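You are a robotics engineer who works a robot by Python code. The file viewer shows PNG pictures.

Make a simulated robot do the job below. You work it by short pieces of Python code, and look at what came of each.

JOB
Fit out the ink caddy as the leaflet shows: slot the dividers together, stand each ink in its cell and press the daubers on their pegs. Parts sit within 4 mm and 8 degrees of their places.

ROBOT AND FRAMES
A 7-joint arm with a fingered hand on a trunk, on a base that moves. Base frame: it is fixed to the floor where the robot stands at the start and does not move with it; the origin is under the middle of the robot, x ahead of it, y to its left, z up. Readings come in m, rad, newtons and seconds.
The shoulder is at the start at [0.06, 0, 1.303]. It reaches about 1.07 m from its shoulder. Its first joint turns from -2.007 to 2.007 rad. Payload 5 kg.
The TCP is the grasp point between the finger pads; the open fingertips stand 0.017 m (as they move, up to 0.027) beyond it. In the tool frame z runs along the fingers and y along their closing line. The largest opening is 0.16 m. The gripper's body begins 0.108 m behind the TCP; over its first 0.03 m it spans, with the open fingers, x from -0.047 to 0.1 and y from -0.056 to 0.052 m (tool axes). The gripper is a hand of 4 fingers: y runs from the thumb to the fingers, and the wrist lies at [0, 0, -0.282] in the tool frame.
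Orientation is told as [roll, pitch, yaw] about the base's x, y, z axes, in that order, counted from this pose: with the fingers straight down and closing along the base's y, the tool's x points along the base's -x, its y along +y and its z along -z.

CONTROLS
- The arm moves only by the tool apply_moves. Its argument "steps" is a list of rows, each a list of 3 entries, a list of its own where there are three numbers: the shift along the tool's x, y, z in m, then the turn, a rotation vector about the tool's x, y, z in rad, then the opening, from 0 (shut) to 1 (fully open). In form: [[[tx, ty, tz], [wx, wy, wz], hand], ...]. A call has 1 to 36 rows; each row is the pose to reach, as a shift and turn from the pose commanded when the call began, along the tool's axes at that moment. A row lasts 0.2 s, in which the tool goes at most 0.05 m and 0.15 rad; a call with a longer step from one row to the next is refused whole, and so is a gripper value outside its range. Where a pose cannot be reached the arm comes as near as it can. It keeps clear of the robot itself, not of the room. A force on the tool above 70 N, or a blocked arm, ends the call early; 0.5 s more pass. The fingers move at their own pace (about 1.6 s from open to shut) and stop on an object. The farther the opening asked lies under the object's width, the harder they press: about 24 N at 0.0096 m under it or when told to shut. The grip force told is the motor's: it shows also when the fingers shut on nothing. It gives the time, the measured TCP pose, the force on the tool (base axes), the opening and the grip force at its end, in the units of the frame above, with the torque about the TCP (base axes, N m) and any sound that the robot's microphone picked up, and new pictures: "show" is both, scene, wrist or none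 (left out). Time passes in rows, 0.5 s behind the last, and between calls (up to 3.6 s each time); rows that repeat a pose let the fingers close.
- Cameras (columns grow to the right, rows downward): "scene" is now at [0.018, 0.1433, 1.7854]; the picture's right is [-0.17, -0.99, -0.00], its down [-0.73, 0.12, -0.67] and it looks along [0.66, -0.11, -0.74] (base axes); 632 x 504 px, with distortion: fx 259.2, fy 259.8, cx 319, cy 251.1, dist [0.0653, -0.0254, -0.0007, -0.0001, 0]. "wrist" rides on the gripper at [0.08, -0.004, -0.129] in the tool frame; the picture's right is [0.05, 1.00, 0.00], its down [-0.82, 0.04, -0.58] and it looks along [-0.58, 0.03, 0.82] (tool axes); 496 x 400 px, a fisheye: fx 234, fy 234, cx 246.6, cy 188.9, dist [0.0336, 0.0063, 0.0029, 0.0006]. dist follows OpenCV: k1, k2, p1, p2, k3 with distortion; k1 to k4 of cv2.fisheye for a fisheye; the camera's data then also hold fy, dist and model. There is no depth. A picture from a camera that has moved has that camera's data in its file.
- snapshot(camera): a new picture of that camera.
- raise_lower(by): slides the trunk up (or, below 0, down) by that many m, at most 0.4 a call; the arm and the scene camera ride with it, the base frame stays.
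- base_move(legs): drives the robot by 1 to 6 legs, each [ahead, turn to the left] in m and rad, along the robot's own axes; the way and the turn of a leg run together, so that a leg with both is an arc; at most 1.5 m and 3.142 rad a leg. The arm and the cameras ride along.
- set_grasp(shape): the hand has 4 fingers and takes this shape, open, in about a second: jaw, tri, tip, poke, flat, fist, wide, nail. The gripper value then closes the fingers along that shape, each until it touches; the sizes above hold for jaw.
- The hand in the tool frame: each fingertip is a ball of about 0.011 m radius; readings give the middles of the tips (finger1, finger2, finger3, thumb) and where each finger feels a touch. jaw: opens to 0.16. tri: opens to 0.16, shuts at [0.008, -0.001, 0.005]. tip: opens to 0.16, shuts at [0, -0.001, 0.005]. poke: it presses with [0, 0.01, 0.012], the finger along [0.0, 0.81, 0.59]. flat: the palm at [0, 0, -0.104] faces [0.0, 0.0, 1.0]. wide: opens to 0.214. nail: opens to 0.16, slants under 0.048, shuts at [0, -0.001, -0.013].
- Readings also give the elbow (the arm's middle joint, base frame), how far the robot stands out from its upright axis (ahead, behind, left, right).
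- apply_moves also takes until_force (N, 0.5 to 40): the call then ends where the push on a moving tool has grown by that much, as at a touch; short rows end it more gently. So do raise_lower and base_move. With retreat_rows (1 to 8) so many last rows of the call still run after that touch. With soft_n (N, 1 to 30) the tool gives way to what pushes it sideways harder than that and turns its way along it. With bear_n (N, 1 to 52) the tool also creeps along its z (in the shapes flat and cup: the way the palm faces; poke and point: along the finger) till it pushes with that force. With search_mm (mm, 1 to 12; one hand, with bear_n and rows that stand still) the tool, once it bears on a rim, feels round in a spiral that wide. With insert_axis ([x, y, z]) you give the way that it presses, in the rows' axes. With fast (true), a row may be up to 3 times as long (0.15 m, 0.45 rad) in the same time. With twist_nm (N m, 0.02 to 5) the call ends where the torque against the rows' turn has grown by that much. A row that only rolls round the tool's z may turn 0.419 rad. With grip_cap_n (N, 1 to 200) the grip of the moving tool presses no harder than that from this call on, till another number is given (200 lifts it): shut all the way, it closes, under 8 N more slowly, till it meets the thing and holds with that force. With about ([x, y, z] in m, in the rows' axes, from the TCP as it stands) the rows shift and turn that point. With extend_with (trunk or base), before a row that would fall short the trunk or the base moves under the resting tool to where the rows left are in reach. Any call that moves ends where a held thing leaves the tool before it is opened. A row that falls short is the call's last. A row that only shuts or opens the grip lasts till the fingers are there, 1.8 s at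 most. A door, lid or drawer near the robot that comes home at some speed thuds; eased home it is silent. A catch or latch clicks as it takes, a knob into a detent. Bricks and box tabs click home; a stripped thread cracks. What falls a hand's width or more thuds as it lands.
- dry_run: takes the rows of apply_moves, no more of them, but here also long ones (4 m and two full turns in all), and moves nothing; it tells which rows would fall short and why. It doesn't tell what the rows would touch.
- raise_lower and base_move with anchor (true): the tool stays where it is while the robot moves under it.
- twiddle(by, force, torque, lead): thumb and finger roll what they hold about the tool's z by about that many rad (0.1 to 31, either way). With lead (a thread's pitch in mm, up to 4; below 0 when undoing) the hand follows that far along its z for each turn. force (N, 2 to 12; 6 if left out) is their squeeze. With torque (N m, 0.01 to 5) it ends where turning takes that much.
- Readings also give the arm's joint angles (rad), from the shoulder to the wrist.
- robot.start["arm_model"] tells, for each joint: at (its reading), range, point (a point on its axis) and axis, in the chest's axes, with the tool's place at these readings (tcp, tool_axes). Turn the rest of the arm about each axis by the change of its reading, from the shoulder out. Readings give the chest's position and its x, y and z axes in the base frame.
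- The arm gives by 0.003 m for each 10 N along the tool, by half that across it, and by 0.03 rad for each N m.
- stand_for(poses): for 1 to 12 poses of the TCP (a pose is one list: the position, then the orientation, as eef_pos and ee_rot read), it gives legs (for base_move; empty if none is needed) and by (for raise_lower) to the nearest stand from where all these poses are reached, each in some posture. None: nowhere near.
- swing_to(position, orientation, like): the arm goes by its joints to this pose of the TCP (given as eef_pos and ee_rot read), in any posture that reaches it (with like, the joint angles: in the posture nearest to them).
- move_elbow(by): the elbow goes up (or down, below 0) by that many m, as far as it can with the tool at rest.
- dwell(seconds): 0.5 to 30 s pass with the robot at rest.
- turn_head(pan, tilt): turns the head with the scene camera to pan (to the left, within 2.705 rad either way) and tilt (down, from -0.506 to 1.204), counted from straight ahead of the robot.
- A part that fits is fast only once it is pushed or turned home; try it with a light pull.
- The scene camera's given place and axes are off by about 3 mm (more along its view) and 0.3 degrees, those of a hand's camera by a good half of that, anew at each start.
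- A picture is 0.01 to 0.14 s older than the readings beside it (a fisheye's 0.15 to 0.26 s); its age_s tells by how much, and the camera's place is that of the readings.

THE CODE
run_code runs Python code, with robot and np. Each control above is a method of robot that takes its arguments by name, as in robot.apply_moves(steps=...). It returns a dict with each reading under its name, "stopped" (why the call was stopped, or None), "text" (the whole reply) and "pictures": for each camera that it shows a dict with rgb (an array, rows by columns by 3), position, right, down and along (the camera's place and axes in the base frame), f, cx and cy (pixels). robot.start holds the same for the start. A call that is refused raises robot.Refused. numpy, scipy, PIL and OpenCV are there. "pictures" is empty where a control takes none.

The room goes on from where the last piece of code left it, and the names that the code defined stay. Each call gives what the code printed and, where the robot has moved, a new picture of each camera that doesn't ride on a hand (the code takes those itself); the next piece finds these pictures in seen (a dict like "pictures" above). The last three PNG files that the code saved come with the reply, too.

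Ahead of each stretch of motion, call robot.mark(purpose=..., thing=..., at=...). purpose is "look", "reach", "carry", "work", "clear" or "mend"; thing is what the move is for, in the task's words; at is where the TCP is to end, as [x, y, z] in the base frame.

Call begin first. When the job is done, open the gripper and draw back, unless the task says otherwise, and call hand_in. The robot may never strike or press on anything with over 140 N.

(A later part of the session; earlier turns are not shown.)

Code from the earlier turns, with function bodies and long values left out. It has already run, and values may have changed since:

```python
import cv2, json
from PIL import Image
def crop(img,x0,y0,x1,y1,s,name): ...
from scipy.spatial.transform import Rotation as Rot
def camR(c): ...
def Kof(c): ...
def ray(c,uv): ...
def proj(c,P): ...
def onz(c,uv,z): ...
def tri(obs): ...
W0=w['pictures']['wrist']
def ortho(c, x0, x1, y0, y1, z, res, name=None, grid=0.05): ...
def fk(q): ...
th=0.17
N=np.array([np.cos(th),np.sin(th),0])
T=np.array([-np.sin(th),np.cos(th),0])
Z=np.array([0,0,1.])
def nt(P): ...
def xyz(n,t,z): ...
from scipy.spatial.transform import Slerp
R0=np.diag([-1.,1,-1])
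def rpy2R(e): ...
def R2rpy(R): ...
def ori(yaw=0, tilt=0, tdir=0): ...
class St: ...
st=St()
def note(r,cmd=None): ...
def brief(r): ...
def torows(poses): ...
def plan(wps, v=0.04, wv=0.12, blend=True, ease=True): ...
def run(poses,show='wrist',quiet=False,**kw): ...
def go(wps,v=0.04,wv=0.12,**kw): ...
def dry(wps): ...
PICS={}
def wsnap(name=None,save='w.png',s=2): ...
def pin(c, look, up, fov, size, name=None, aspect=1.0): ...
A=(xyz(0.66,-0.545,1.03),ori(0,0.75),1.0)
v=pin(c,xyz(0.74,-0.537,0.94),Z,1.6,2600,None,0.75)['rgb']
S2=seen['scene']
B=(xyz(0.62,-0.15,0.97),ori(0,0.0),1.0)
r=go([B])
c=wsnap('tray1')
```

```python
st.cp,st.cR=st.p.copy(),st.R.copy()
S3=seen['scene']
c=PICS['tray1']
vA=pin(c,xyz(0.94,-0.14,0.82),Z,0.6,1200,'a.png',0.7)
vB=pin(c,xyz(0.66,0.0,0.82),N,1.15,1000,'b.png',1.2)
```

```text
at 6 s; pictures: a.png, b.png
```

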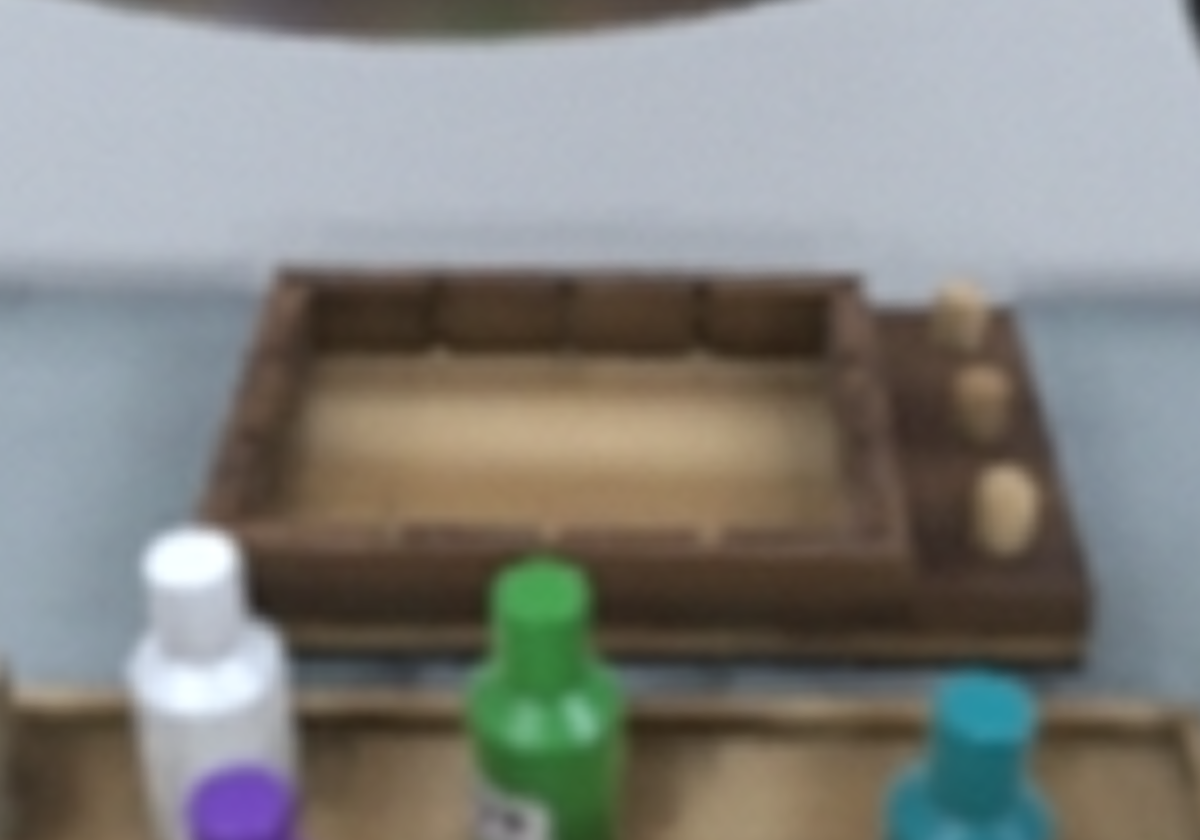

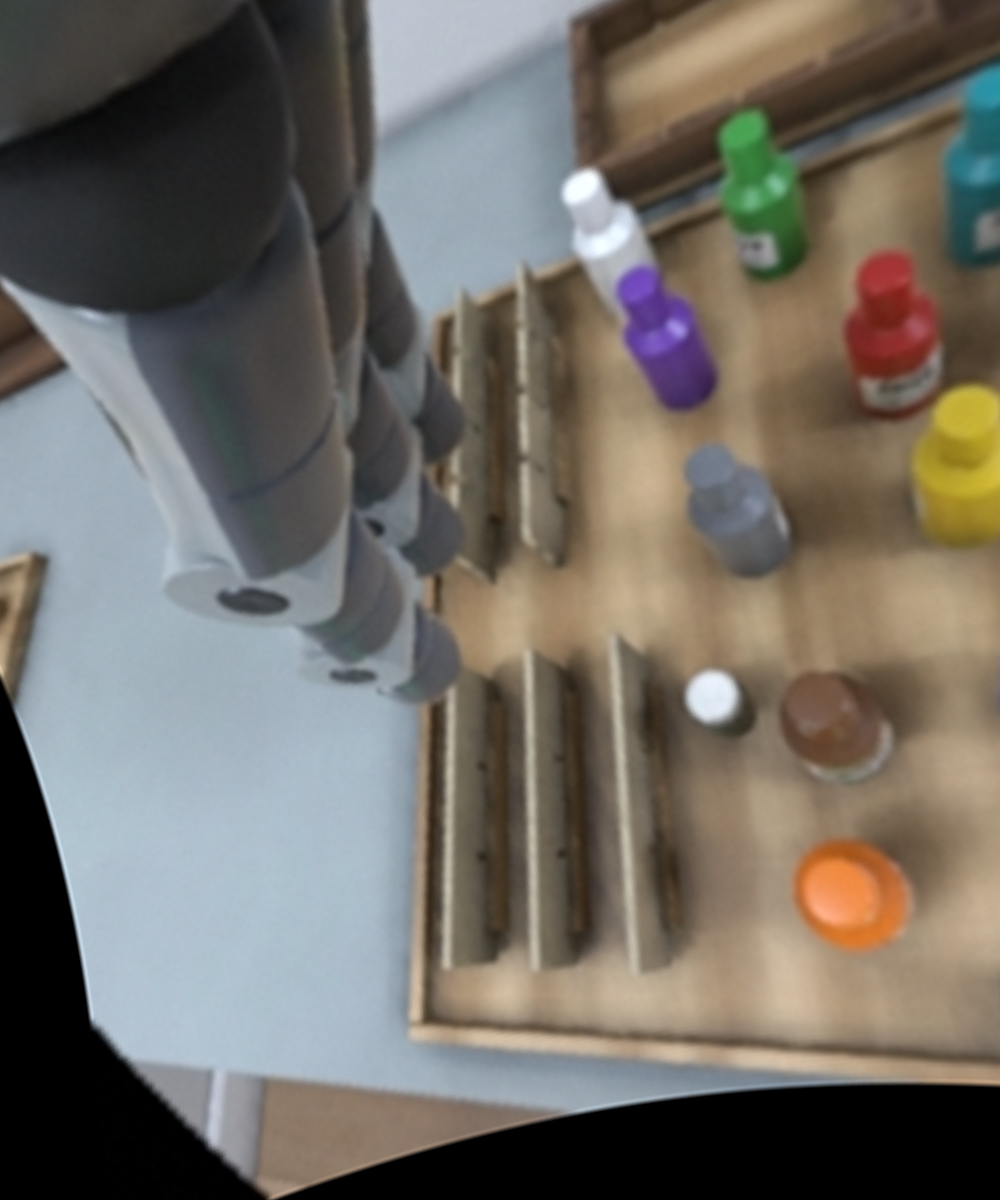

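```python
def up(c,x0,y0,x1,y1,s,name):
    im=np.array(Image.fromarray(c['rgb'][y0:y1,x0:x1]).resize(((x1-x0)*s,(y1-y0)*s),Image.BICUBIC))
    Image.fromarray(im).save(name)
    return lambda u,v:(x0+(u+.5)/s-.5,y0+(v+.5)/s-.5)
fS=up(S2,280,245,400,380,9,'a.png')
fW=up(PICS['leaf1'],400,10,496,160,8,'b.png')
```

```text
at 6 s; pictures: a.png, b.png
```

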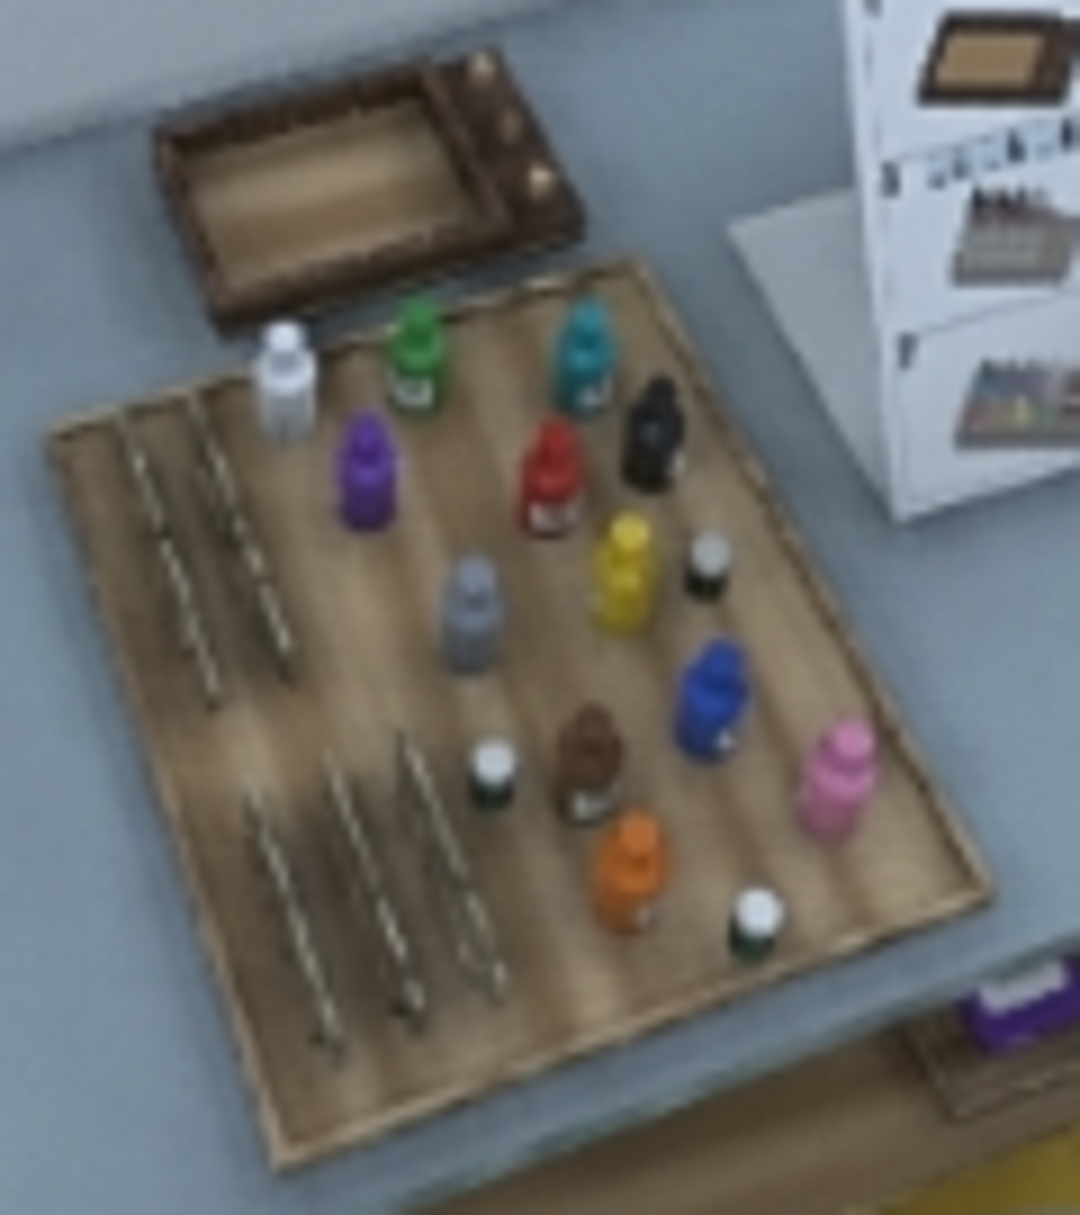

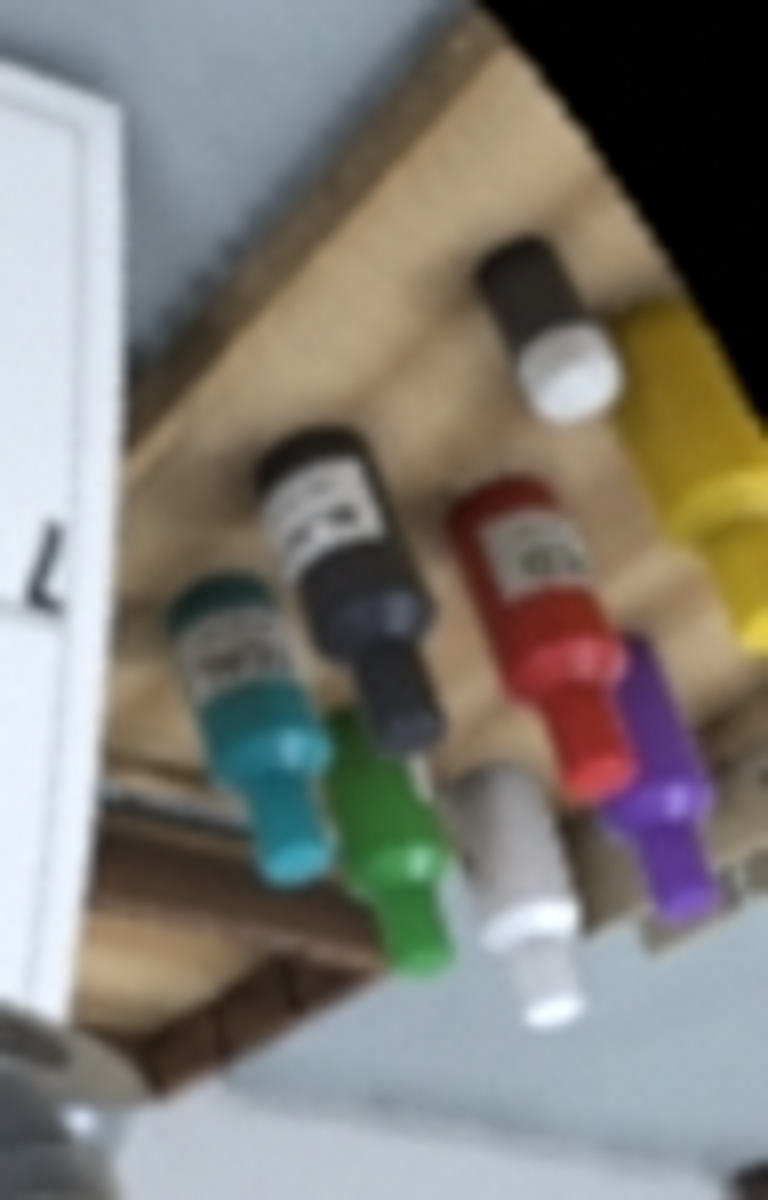

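```python
L1=PICS['leaf1'];T1=PICS['tray1']
def show_tri(nm,obs):
    P,e=tri(obs);print(nm,nt(P),e);return P
show_tri('white',[(L1,fW(553,1008)),(vA,(192,558))])
show_tri('green',[(L1,fW(420,957)),(vA,(541,592))])
show_tri('teal',[(L1,fW(296,862)),(vA,(986,706))])
show_tri('white s',[(S2,fS(286,337)),(vA,(192,558))])
show_tri('teal s',[(S2,fS(590,312)),(vA,(986,706))])
show_tri('daub',[(L1,fW(574,385)),(T1,(371/2-.25,293/2-.25))])
show_tri('corner BL',[(L1,fW(160,1098)),(vA,(277,268))])
for z in (0.83,0.84):
    print(z)
    print(nt(onz(vA,[(277,268),(862,275),(908,555),(190,535)],z)))
    print(nt(onz(vB,[(522,262),(524,530),(462,290),(613,636),(638,972),(528,652),(536,968),(448,966)],z)))
print(nt(onz(vB,[(556,565),(490,578),(668,962),(575,962),(493,957)],0.806)))
print(nt(onz(vA,[(260,662),(1085,665),(0,290),(1190,305)],0.80)))
```

```text
white [ 0.8197 -0.0669  0.871 ] [array([ 0.1, -0.2]), array([ 0.3, -2.3])]
green [ 0.8134 -0.1331  0.8699] [array([ 0.1, -0.2]), array([ 0.4, -3.2])]
teal [ 0.7835 -0.211   0.8723] [array([ 0.2, -0.6]), array([ 0.6, -6.5])]
white s [ 0.8164 -0.0692  0.875 ] [array([-0.2,  0.4]), array([ 6.1, -7.7])]
teal s [ 0.788  -0.2135  0.8677] [array([-0.3,  0.3]), array([ 8.7, -4.4])]
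daub [ 0.6674 -0.2251  0.8314] [array([ 0.4, -0.7]), array([-0.2,  1. ])]
corner BL [ 1.0036 -0.0478  0.8268] [array([ 0.1, -0.4]), array([ 0.4, -4. ])]
0.83
[[ 0.996  -0.0493  0.83  ]
 [ 0.9973 -0.2099  0.83  ]
 [ 0.8754 -0.2105  0.83  ]
 [ 0.8775 -0.0496  0.83  ]]
[[ 0.8361 -0.0181  0.83  ]
 [ 0.6861 -0.0173  0.83  ]
 [ 0.8339  0.0172  0.83  ]
 [ 0.6315 -0.0553  0.83  ]
 [ 0.5137 -0.0576  0.83  ]
 [ 0.6304 -0.0185  0.83  ]
 [ 0.5136 -0.0199  0.83  ]
 [ 0.5129  0.0167  0.83  ]]
0.84
[[ 0.9791 -0.0531  0.84  ]
 [ 0.9803 -0.2078  0.84  ]
 [ 0.8629 -0.2083  0.84  ]
 [ 0.8649 -0.0534  0.84  ]]
[[ 0.8251 -0.023   0.84  ]
 [ 0.6806 -0.0223  0.84  ]
 [ 0.8229  0.011   0.84  ]
 [ 0.628  -0.0589  0.84  ]
 [ 0.5146 -0.0611  0.84  ]
 [ 0.627  -0.0234  0.84  ]
 [ 0.5144 -0.0248  0.84  ]
 [ 0.5138  0.0105  0.84  ]]
[[ 0.6779 -0.0214  0.806 ]
 [ 0.6783  0.013   0.806 ]
 [ 0.5154 -0.0605  0.806 ]
 [ 0.5141 -0.0245  0.806 ]
 [ 0.5147  0.0108  0.806 ]]
[[ 0.8688 -0.064   0.8   ]
 [ 0.8738 -0.2535  0.8   ]
 [ 1.0313  0.0431  0.8   ]
 [ 1.0338 -0.3121  0.8   ]]
at 6 s; pictures: none, as the robot has not moved
```

```python
robot.mark(purpose="reach",thing="long divider",at=list(xyz(0.757,0.015,0.825)))
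r=robot.raise_lower(by=-0.15,anchor=True); note(r); brief(r); print(r['joint angles'],r['chest position'])
C=(xyz(0.78,-0.07,0.935),ori(0,0.0),1.0)
dry([C])
r=go([C])
c=wsnap('tray2')
print(r['joint angles'],r['chest position'])
vC=pin(c,xyz(0.94,-0.15,0.82),Z,0.9,1200,'a.png',0.7)
```

```text
t 8.8 ntz [ 0.6177 -0.1498  0.973 ] rpy [0.002, -0.003, 0.172] F [0.0, -0.5, 0.3] T [0.02, -0.02, 0.04] w 0.1598 ff 0.2 stop None
[0.309, 0.244, 0.223, 2.176, -0.298, 0.845, -1.997] [0.1538, 0.0003, 1.1553]
every row is in reach
fingertips at the last pose, as now bent (base frame): [[0.736, 0.147, 0.928], [0.766, 0.152, 0.928], [0.795, 0.157, 0.928], [0.796, -0.027, 0.93]]
t 10.5 ntz [ 0.7807 -0.0692  0.9339] rpy [-0.005, 0.002, 0.17] F [-0.4, 0.2, 0.4] T [-0.01, 0.03, -0.01] w 0.1598 ff 0.1 stop None
   joints allow a turn about the tool's z of [6.283, -1.571]
[0.059, 0.616, 0.223, 1.705, -0.438, 0.981, -1.758] [0.1538, 0.0004, 1.1553]
at 10 s; pictures: scene, w.png, a.png
```

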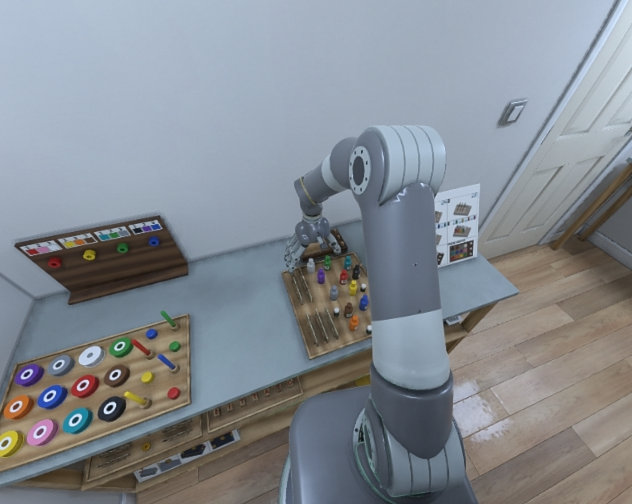

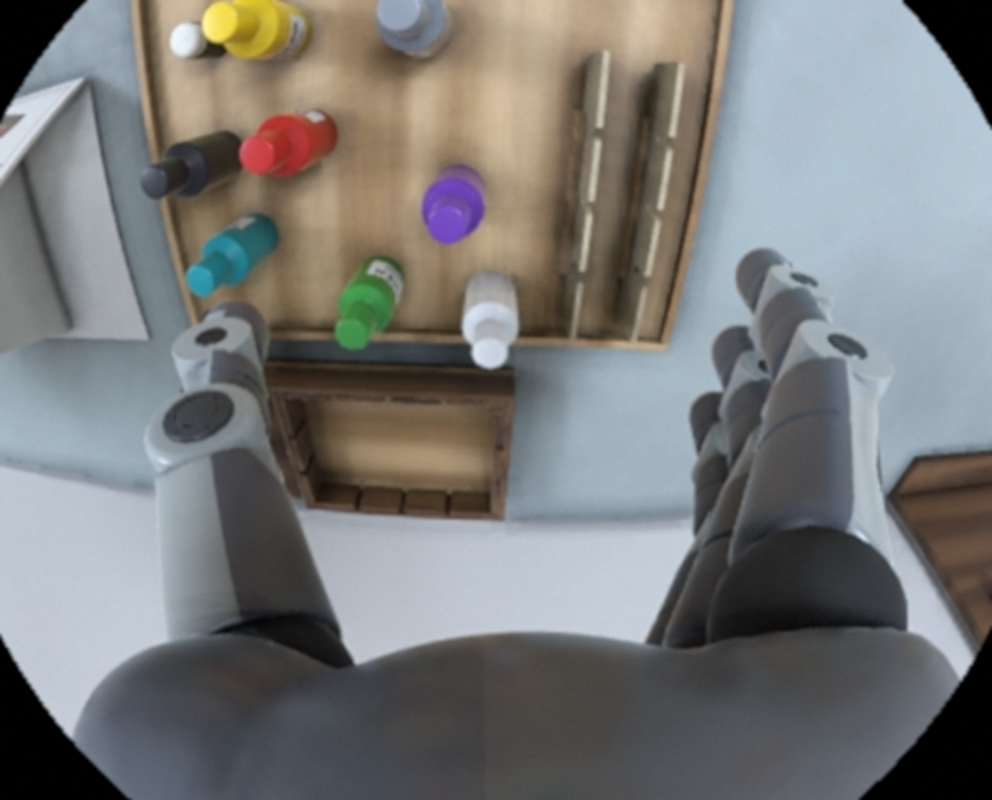

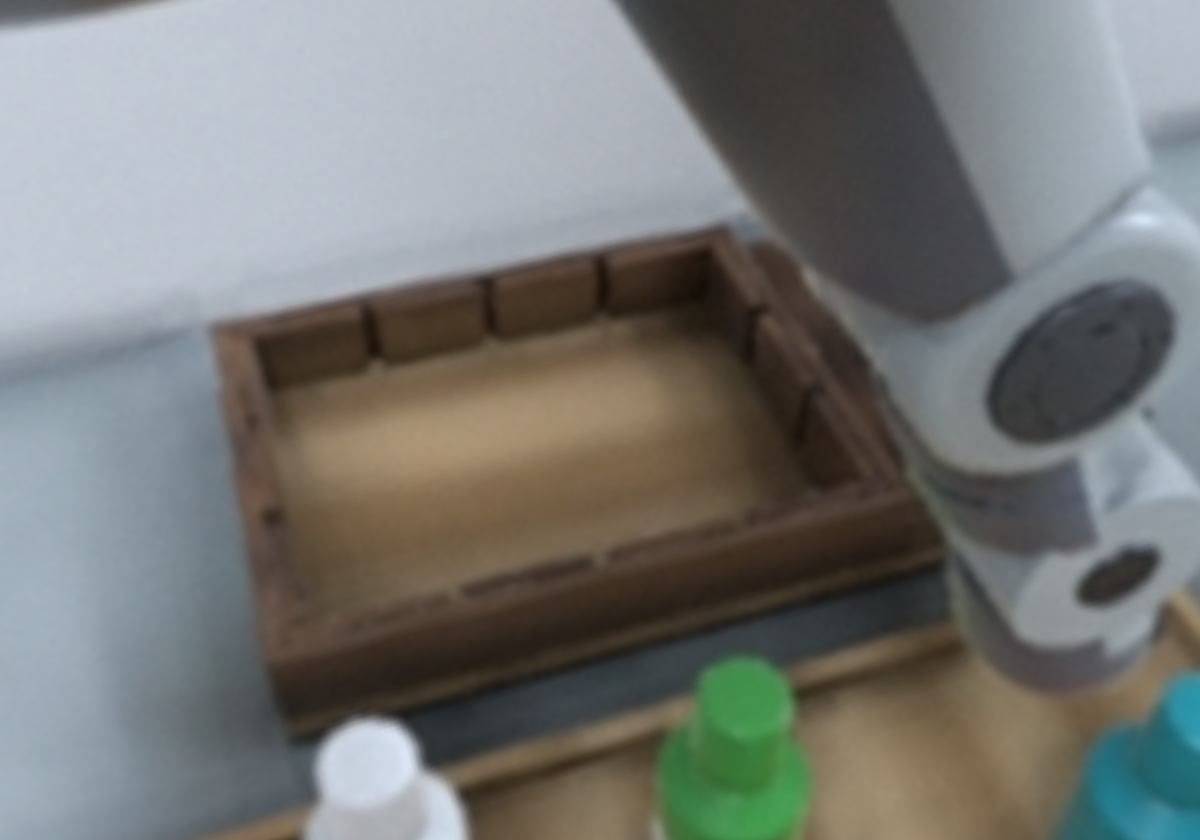

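```python
T2=PICS['tray2'];S4=seen['scene']
def orthn(c,n0,n1,t0,t1,z,res,grid=0.01,gain=1.0,lab=2):
    ns=np.arange(n1,n0-1e-9,-res); ts=np.arange(t1,t0-1e-9,-res)
    X,Y=np.meshgrid(ns,ts,indexing='ij')
    P=X.reshape(-1,1)*N+Y.reshape(-1,1)*T+z*Z
    uv=proj(c,P).astype(np.float32).reshape(*X.shape,2)
    im=cv2.remap(c['rgb'],uv[...,0],uv[...,1],cv2.INTER_CUBIC)
    if gain!=1: im=(255*(im/255.)**(1/gain)).astype(np.uint8)
    im=np.ascontiguousarray(im)
    if grid:
        for k in range(int(np.ceil(n0/grid)),int(np.floor(n1/grid))+1):
            r_=int(round((n1-k*grid)/res)); cv2.line(im,(0,r_),(10,r_),(255,0,0),1)
            if k%lab==0: cv2.putText(im,'%.2f'%(k*grid),(12,r_+4),0,0.4,(255,0,0),1)
        for k in range(int(np.ceil(t0/grid)),int(np.floor(t1/grid))+1):
            r_=int(round((t1-k*grid)/res)); cv2.line(im,(r_,0),(r_,10),(255,0,0),1)
            if k%lab==0: cv2.putText(im,'%.2f'%(k*grid),(r_-18,22),0,0.4,(255,0,0),1)
    return im
def sv(im,name='a.png'): Image.fromarray(im).save(name)
sv(np.vstack([orthn(c_,0.86,1.02,-0.27,-0.03,0.827,0.00025,gain=1.5) for c_ in (T1,T2)]),'a.png')
sv(np.hstack([orthn(c_,0.66,0.86,-0.05,0.05,0.827,0.0002) for c_ in (T1,T2)]),'b.png')
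```

```text
at 10 s; pictures: a.png, b.png
```

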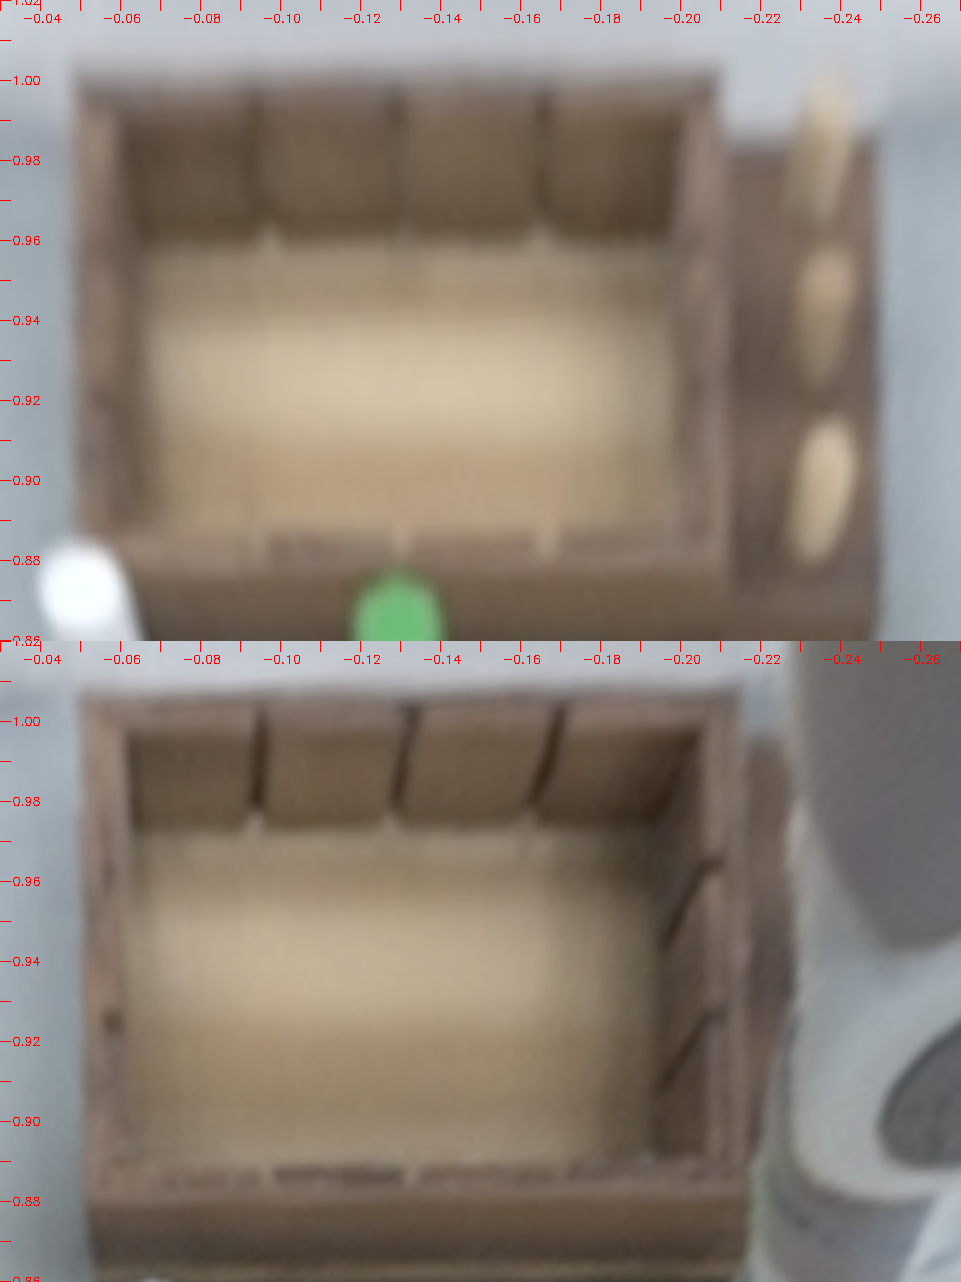

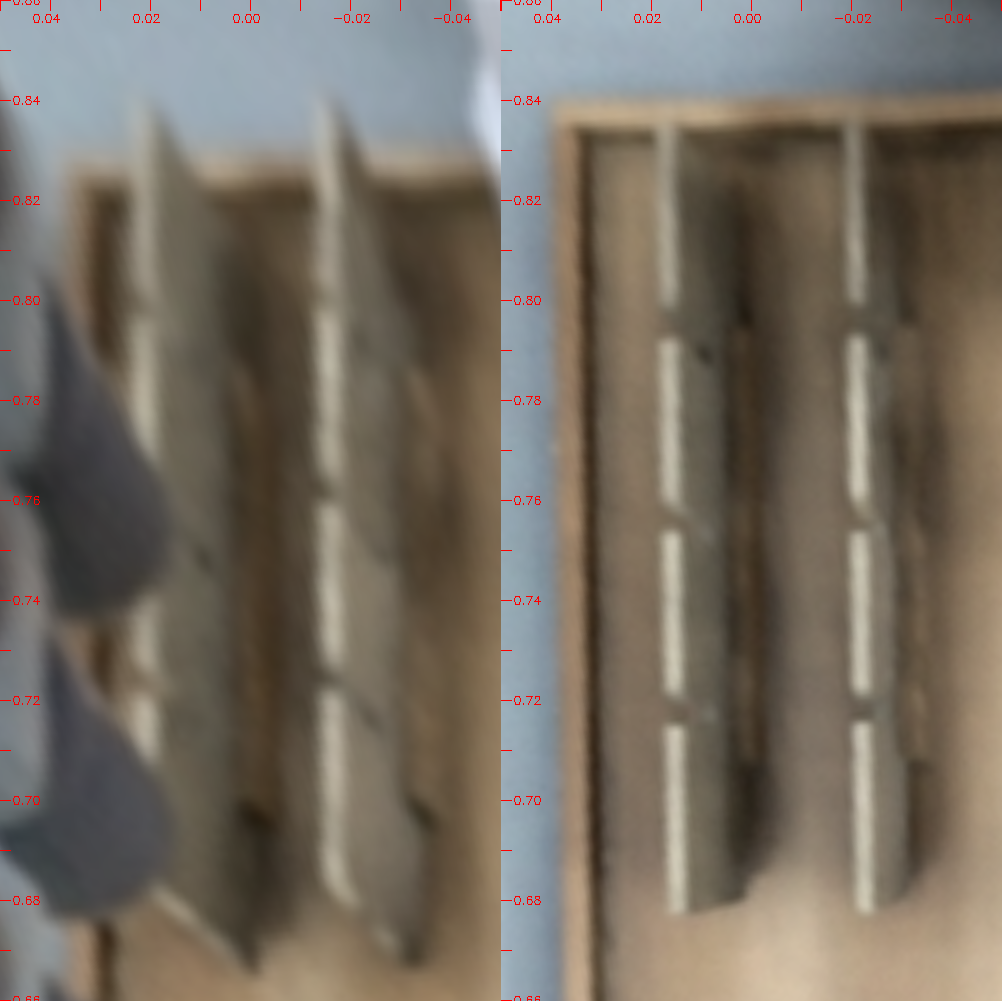

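```python
def o2p(c,n,t,z=0.827): return proj(c,xyz(n,t,z))[0]
pairs={'slotA':((0.7245,-0.0155),(0.718,-0.022)),'slotB':((0.762,-0.015),(0.756,-0.0215)),'slotC':((0.7995,-0.015),(0.796,-0.021)),
'farend':((0.841,-0.015),(0.8355,-0.0205)),'slotA2':((0.7235,0.0205),(0.7175,0.0155)),'traycorner':((0.829,0.036),(0.840,0.039)),
'nearbot':((0.667,-0.033),(0.680,-0.031)),'nearbot2':((0.666,-0.001),(0.680,0.001)),
'cBL':((1.001,-0.049),(1.0075,-0.050)),'cBR':((1.002,-0.210),(1.008,-0.2155)),'gF2':((0.885,-0.1305),(0.887,-0.133)),'gF3':((0.885,-0.1665),(0.8875,-0.171)),
'gB1b':((0.961,-0.0975),(0.975,-0.094)),'gB3b':((0.961,-0.165),(0.975,-0.163))}
for k,(a,b) in pairs.items(): show_tri(k,[(T1,o2p(T1,*a)),(T2,o2p(T2,*b))])
sv(np.hstack([orthn(c_,0.63,0.86,-0.26,-0.04,0.871,0.0004) for c_ in (T1,T2)]),'a.png')
for c_ in (L1,T1,T2):
    print(c_['R'].T@(c_['position']-c_['tcp']), (c_['R'].T@camR(c_)).T.ravel())
```

```text
slotA [ 0.7164 -0.0233  0.8394] [array([-1.1,  0.2]), array([ 1.6, -0.5])]
slotB [ 0.7524 -0.0227  0.8394] [array([-1. ,  0.3]), array([ 1.6, -0.5])]
slotC [ 0.7914 -0.0214  0.8364] [array([-1.1,  0.4]), array([ 1.7, -0.6])]
farend [ 0.8277 -0.0223  0.8395] [array([-0.6,  0.2]), array([ 1. , -0.4])]
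slotA2 [0.7163 0.0125 0.8378] [array([-0.7,  0.1]), array([ 1.1, -0.2])]
traycorner [0.8529 0.0504 0.8048] [array([-0.4,  0.1]), array([ 0.6, -0.1])]
nearbot [ 0.6775 -0.0256  0.8061] [array([-1.2,  0.2]), array([ 1.6, -0.5])]
nearbot2 [0.6773 0.01   0.8038] [array([-1.1,  0.1]), array([ 1.6, -0.4])]
cBL [ 1.0101 -0.0485  0.8233] [array([-0.6,  0.6]), array([ 0.8, -0.8])]
cBR [ 0.9983 -0.2105  0.8317] [array([-0.5,  0.9]), array([ 0.8, -1.2])]
gF2 [ 0.8845 -0.1315  0.8286] [array([-0.5,  0.5]), array([ 0.7, -0.7])]
gF3 [ 0.8824 -0.1676  0.831 ] [array([-0.7,  0.8]), array([ 1. , -1.1])]
gB1b [ 0.9972 -0.0944  0.8057] [array([-0.6,  0.7]), array([ 0.9, -1. ])]
gB3b [ 0.991  -0.1673  0.8103] [array([-0.7,  1. ]), array([ 0.9, -1.3])]
[ 0.081  -0.0029 -0.1286] [ 0.0506  0.9988  0.0001 -0.8154  0.0414 -0.5773 -0.5766  0.0292  0.8165]
[ 0.0806 -0.0027 -0.1283] [ 0.0511  0.9987  0.0007 -0.8147  0.0422 -0.5784 -0.5776  0.0288  0.8157]
[ 0.0806 -0.0049 -0.1288] [ 0.0532  0.9986 -0.0031 -0.8147  0.0417 -0.5784 -0.5775  0.0333  0.8158]
at 10 s; pictures: a.png
```

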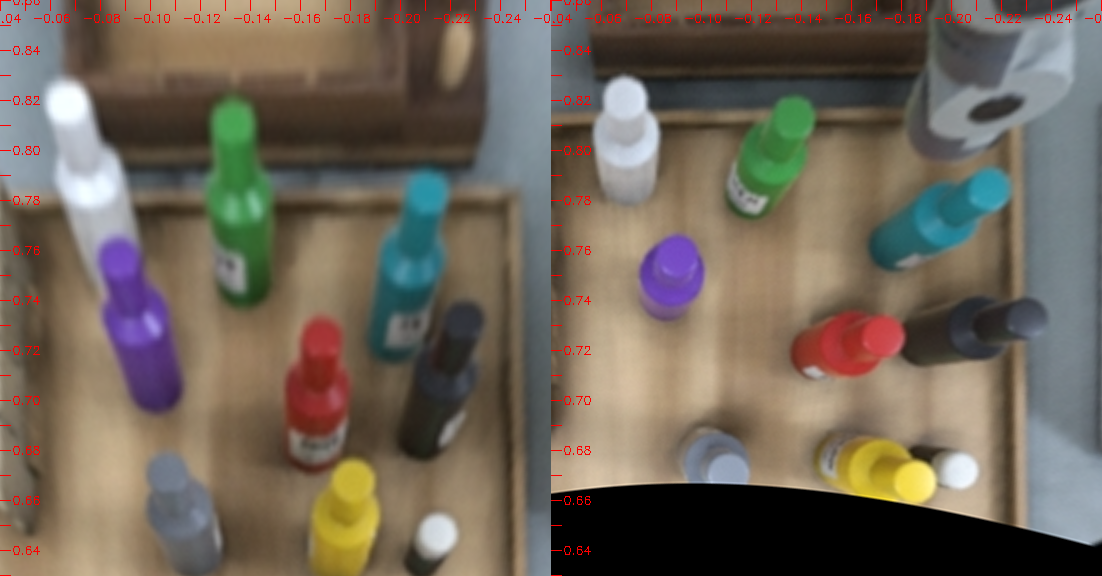

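```python
for c_ in (L1,T1,T2):
    print(c_['cR'].T@(c_['position']-c_['cp']), (c_['cR'].T@camR(c_)).T.ravel())
c2=robot.snapshot(camera='wrist')['pictures']['wrist'];print(c2['position'],T2['position'],c2['along'],T2['along'])
print(np.abs(c2['rgb'].astype(float)-T2['rgb']).mean())
print(st.r['text'])
print(rpy2R(robot.start['ee_rot']).T@(W0['position']-robot.start['eef_pos']),(rpy2R(robot.start['ee_rot']).T@camR(W0)).T.ravel())
pp,RR,_=fk(st.r['joint angles']);ca=np.array(st.r['chest axes']).T
print(ca@pp+st.r['chest position'],R2rpy(ca@RR))
```

```text
[ 0.0801 -0.0034 -0.1314] [ 0.0506  0.9988 -0.0008 -0.8143  0.0409 -0.579  -0.5783  0.03    0.8153]
[ 0.083  -0.0027 -0.1308] [ 0.0531  0.9986 -0.0001 -0.8128  0.0432 -0.5809 -0.58    0.0308  0.8139]
[ 0.0797 -0.0034 -0.1279] [ 0.0532  0.9986  0.0018 -0.8158  0.0446 -0.5766 -0.5758  0.0292  0.8171]
[0.7026 0.0461 1.0629] [0.7026 0.0461 1.0629] [ 0.5626  0.1262 -0.8171] [ 0.5626  0.1262 -0.8171]
15.100482190860214
time: 10.5
eef_pos: [0.7811, 0.0639, 0.9339]
ee_rot: [-0.005, 0.002, 0.17]
force: [-0.4, 0.2, 0.4]
ft_torque: [-0.01, 0.03, -0.01]
width: 0.1598
finger_force: 0.1
shape: jaw
fingertips: [[0.0295, 0.0902, 0.0058], [0.0002, 0.0905, 0.0068], [-0.0294, 0.0899, 0.0059], [-0.0006, -0.0919, 0.0044]]
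joint angles: [0.059, 0.616, 0.223, 1.705, -0.438, 0.981, -1.758]
elbow: [0.4703, -0.0045, 1.448]
joints allow a turn about the tool's z of: [6.283, -1.571]
trunk travel left (down, up): [-0.762, 0.228]
robot x, y, heading: [0.1519, -0.0013, 0.003]
stands out: [0.686, 0.302, 0.345, 0.345]
chest position: [0.1538, 0.0004, 1.1553]
chest axes: [[1.0, 0.0017, -0.0001], [-0.0017, 1.0, -0.0001], [0.0001, 0.0001, 1.0]]
head pan, tilt: [-0.168, 0.833]
[ 0.0776 -0.0057 -0.1283] [ 0.0507  0.9988 -0.0004 -0.8157  0.0412 -0.5772 -0.5763  0.0296  0.8167]
[0.78   0.0632 0.9337] [-0.0035  0.0003  0.1704]
at 10 s; pictures: none, as the robot has not moved
```

```python
cs=[robot.snapshot(camera='wrist')['pictures']['wrist'] for i in range(4)]
def gray(c): return cv2.cvtColor(c['rgb'],cv2.COLOR_RGB2GRAY).astype(np.float32)
for c_ in [T2,c2]+cs:
    print(c_['age_s'],c_['rgb'].mean(),np.abs(gray(c_)-gray(cs[-1])).mean(),cv2.phaseCorrelate(gray(c_)[0:150,140:350].copy(),gray(cs[-1])[0:150,140:350].copy()))
sv(np.hstack([T2['rgb'],c2['rgb']]),'a.png')
```

```text
0.232 121.22406586021505 16.217691 ((-0.013207073601009256, -0.005882237305826266), 0.9754162140834479)
0.232 106.13654737903225 1.2476714 ((0.010095044436155831, -0.006396018931525305), 0.9677201433534975)
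0.232 122.67555443548387 17.67254 ((-3.6353045885562096e-05, -0.036879164789098695), 0.9731984225614572)
0.232 111.79393313172044 6.7682157 ((-0.03651753576423289, 0.007098765682272301), 0.9656522991039135)
0.232 115.13337365591399 10.112833 ((0.00010129815339610104, -0.0011094409871361677), 0.9657074287791311)
0.232 105.05396505376343 0.0 ((0.0, 0.0), 1.0)
at 10 s; pictures: a.png
```

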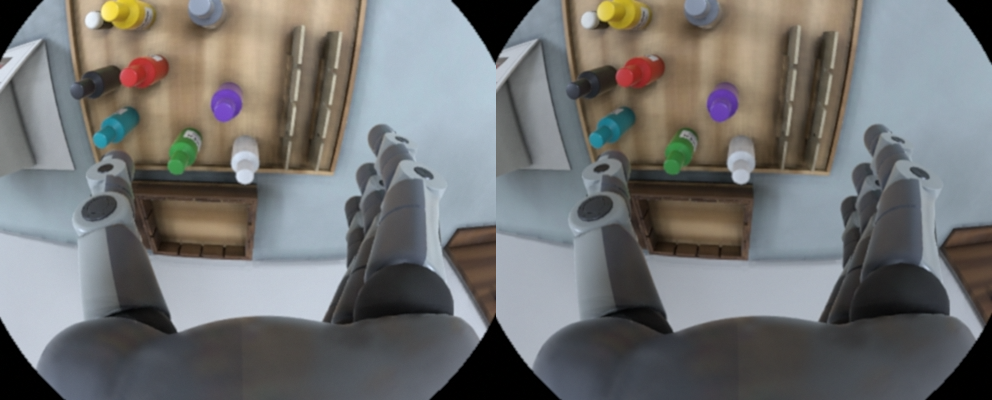

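```python
r=robot.dwell(seconds=0.5);note(r,(st.cp,st.cR));brief(r)
c3=wsnap('tray2b',save=None)
print(c3['position'],T2['position'],c3['along'],T2['along'],c3['right'],T2['right'])
print(cv2.phaseCorrelate(gray(c3)[0:150,140:350].copy(),gray(cs[-1])[0:150,140:350].copy()))
```

```text
t 11.0 ntz [ 0.7804 -0.0693  0.934 ] rpy [-0.004, -0.003, 0.171] F [0.3, 0.3, 0.1] T [-0.01, -0.01, 0.01] w 0.1598 ff 0.0 stop None
   mean force [-0.47, -0.03, 0.22]
[0.7009 0.0474 1.0619] [0.7026 0.0461 1.0629] [ 0.5652  0.1274 -0.815 ] [ 0.5626  0.1262 -0.8171] [-0.2217  0.9751 -0.0013] [-0.2214  0.9752 -0.0018]
((0.15823469318888783, 1.0906654445670227), 0.798027358820409)
at 11 s; pictures: scene
```

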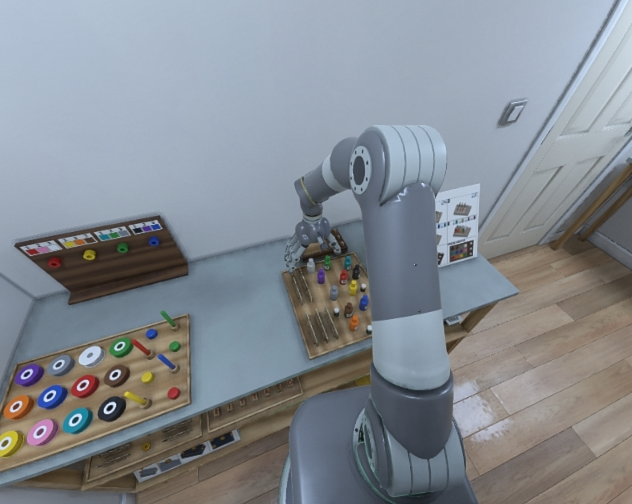

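```python
r=robot.dwell(seconds=0.5);note(r,(st.cp,st.cR));brief(r)
c4=wsnap('tray2c',save=None)
print(c4['position'],c3['position'],c4['along'],c3['along'],c4['right'],c3['right'])
print(cv2.phaseCorrelate(gray(c4)[0:150,140:350].copy(),gray(c3)[0:150,140:350].copy()))
print(r['joint angles'],r['chest position'])
for c_ in (T2,c3,c4):
    print(c_['cR'].T@(c_['position']-c_['cp']), (c_['cR'].T@camR(c_)).T.ravel())
    print(c_['R'].T@(c_['position']-c_['tcp']), (c_['R'].T@camR(c_)).T.ravel())
sv(np.hstack([orthn(c_,0.66,0.86,-0.05,0.05,0.837,0.0002) for c_ in (T2,c4)]),'b.png')
```

```text
t 11.5 ntz [ 0.7804 -0.0693  0.934 ] rpy [-0.004, -0.003, 0.171] F [0.2, -0.4, -0.2] T [0.04, -0.01, -0.04] w 0.1598 ff 0.1 stop None
   mean force [-0.22, 0.02, -0.18]
[0.7009 0.0474 1.0619] [0.7009 0.0474 1.0619] [ 0.5652  0.1275 -0.815 ] [ 0.5652  0.1274 -0.815 ] [-0.2218  0.9751 -0.0013] [-0.2217  0.9751 -0.0013]
((-0.0212178618435388, -0.06120242913374341), 0.9725811193018784)
[0.061, 0.614, 0.223, 1.709, -0.435, 0.976, -1.758] [0.1538, 0.0005, 1.1553]
[ 0.0797 -0.0034 -0.1279] [ 0.0532  0.9986  0.0018 -0.8158  0.0446 -0.5766 -0.5758  0.0292  0.8171]
[ 0.0806 -0.0049 -0.1288] [ 0.0532  0.9986 -0.0031 -0.8147  0.0417 -0.5784 -0.5775  0.0333  0.8158]
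[ 0.0812 -0.0019 -0.1269] [ 0.0535  0.9986  0.0013 -0.8138  0.0444 -0.5794 -0.5786  0.0299  0.815 ]
[ 0.0812 -0.003  -0.1281] [ 0.0525  0.9986 -0.0029 -0.8156  0.0412 -0.5771 -0.5762  0.0326  0.8166]
[ 0.0812 -0.0019 -0.1269] [ 0.0536  0.9986  0.0013 -0.8139  0.0445 -0.5794 -0.5786  0.03    0.815 ]
[ 0.0812 -0.003  -0.1281] [ 0.0526  0.9986 -0.0029 -0.8156  0.0413 -0.5771 -0.5762  0.0327  0.8166]
at 11 s; pictures: scene, b.png
```

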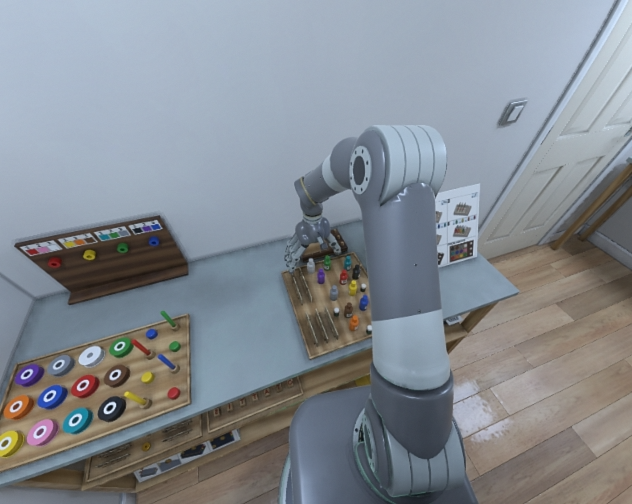

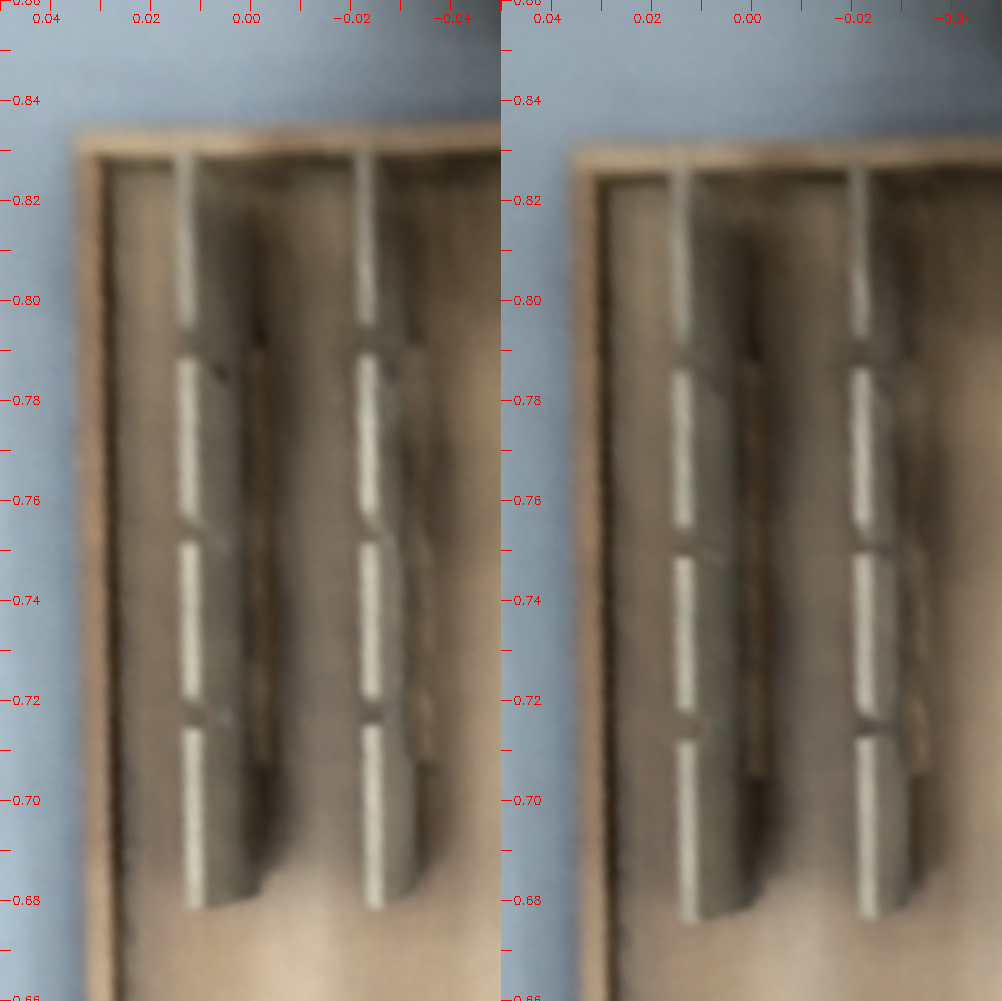

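```python
T2=c4
LOG=[]
def hold(n=1): return [(st.cp,st.cR,st.g)]*n
def go(wps,v=0.04,wv=0.12,settle=0,**kw):
    P=plan(wps,v,wv); P=P+[P[-1]]*settle
    r=run(P,**kw); LOG.append((st.cp.copy(),st.cR.copy(),st.p.copy(),st.R.copy(),np.array(r['force'])))
    return r
D=(xyz(0.751,0.013,0.895),ori(0.005,0.0),0.14)
r=go([(xyz(0.757,0.0,0.92),ori(0.005,0),0.3),D],v=0.016,settle=2)
c=wsnap('d1h')
print(r['fingertips'])
S5=robot.snapshot(camera='scene')['pictures']['scene']
up(S5,260,190,380,330,8,'a.png');
```

```text
t 13.9 ntz [0.7516 0.0127 0.8933] rpy [-0.004, -0.003, 0.171] F [-0.2, -0.5, -0.2] T [0.01, 0.03, 0.02] w 0.0314 ff 5.4 stop None
   mean force [-0.01, -0.03, -0.15]
   joints allow a turn about the tool's z of [6.109, -1.745]
[[0.0304, 0.0224, 0.006], [-0.0001, 0.0231, 0.0067], [-0.0296, 0.0231, 0.0063], [0.0001, -0.0328, 0.0042]]
at 14 s; pictures: scene, w.png, a.png
```

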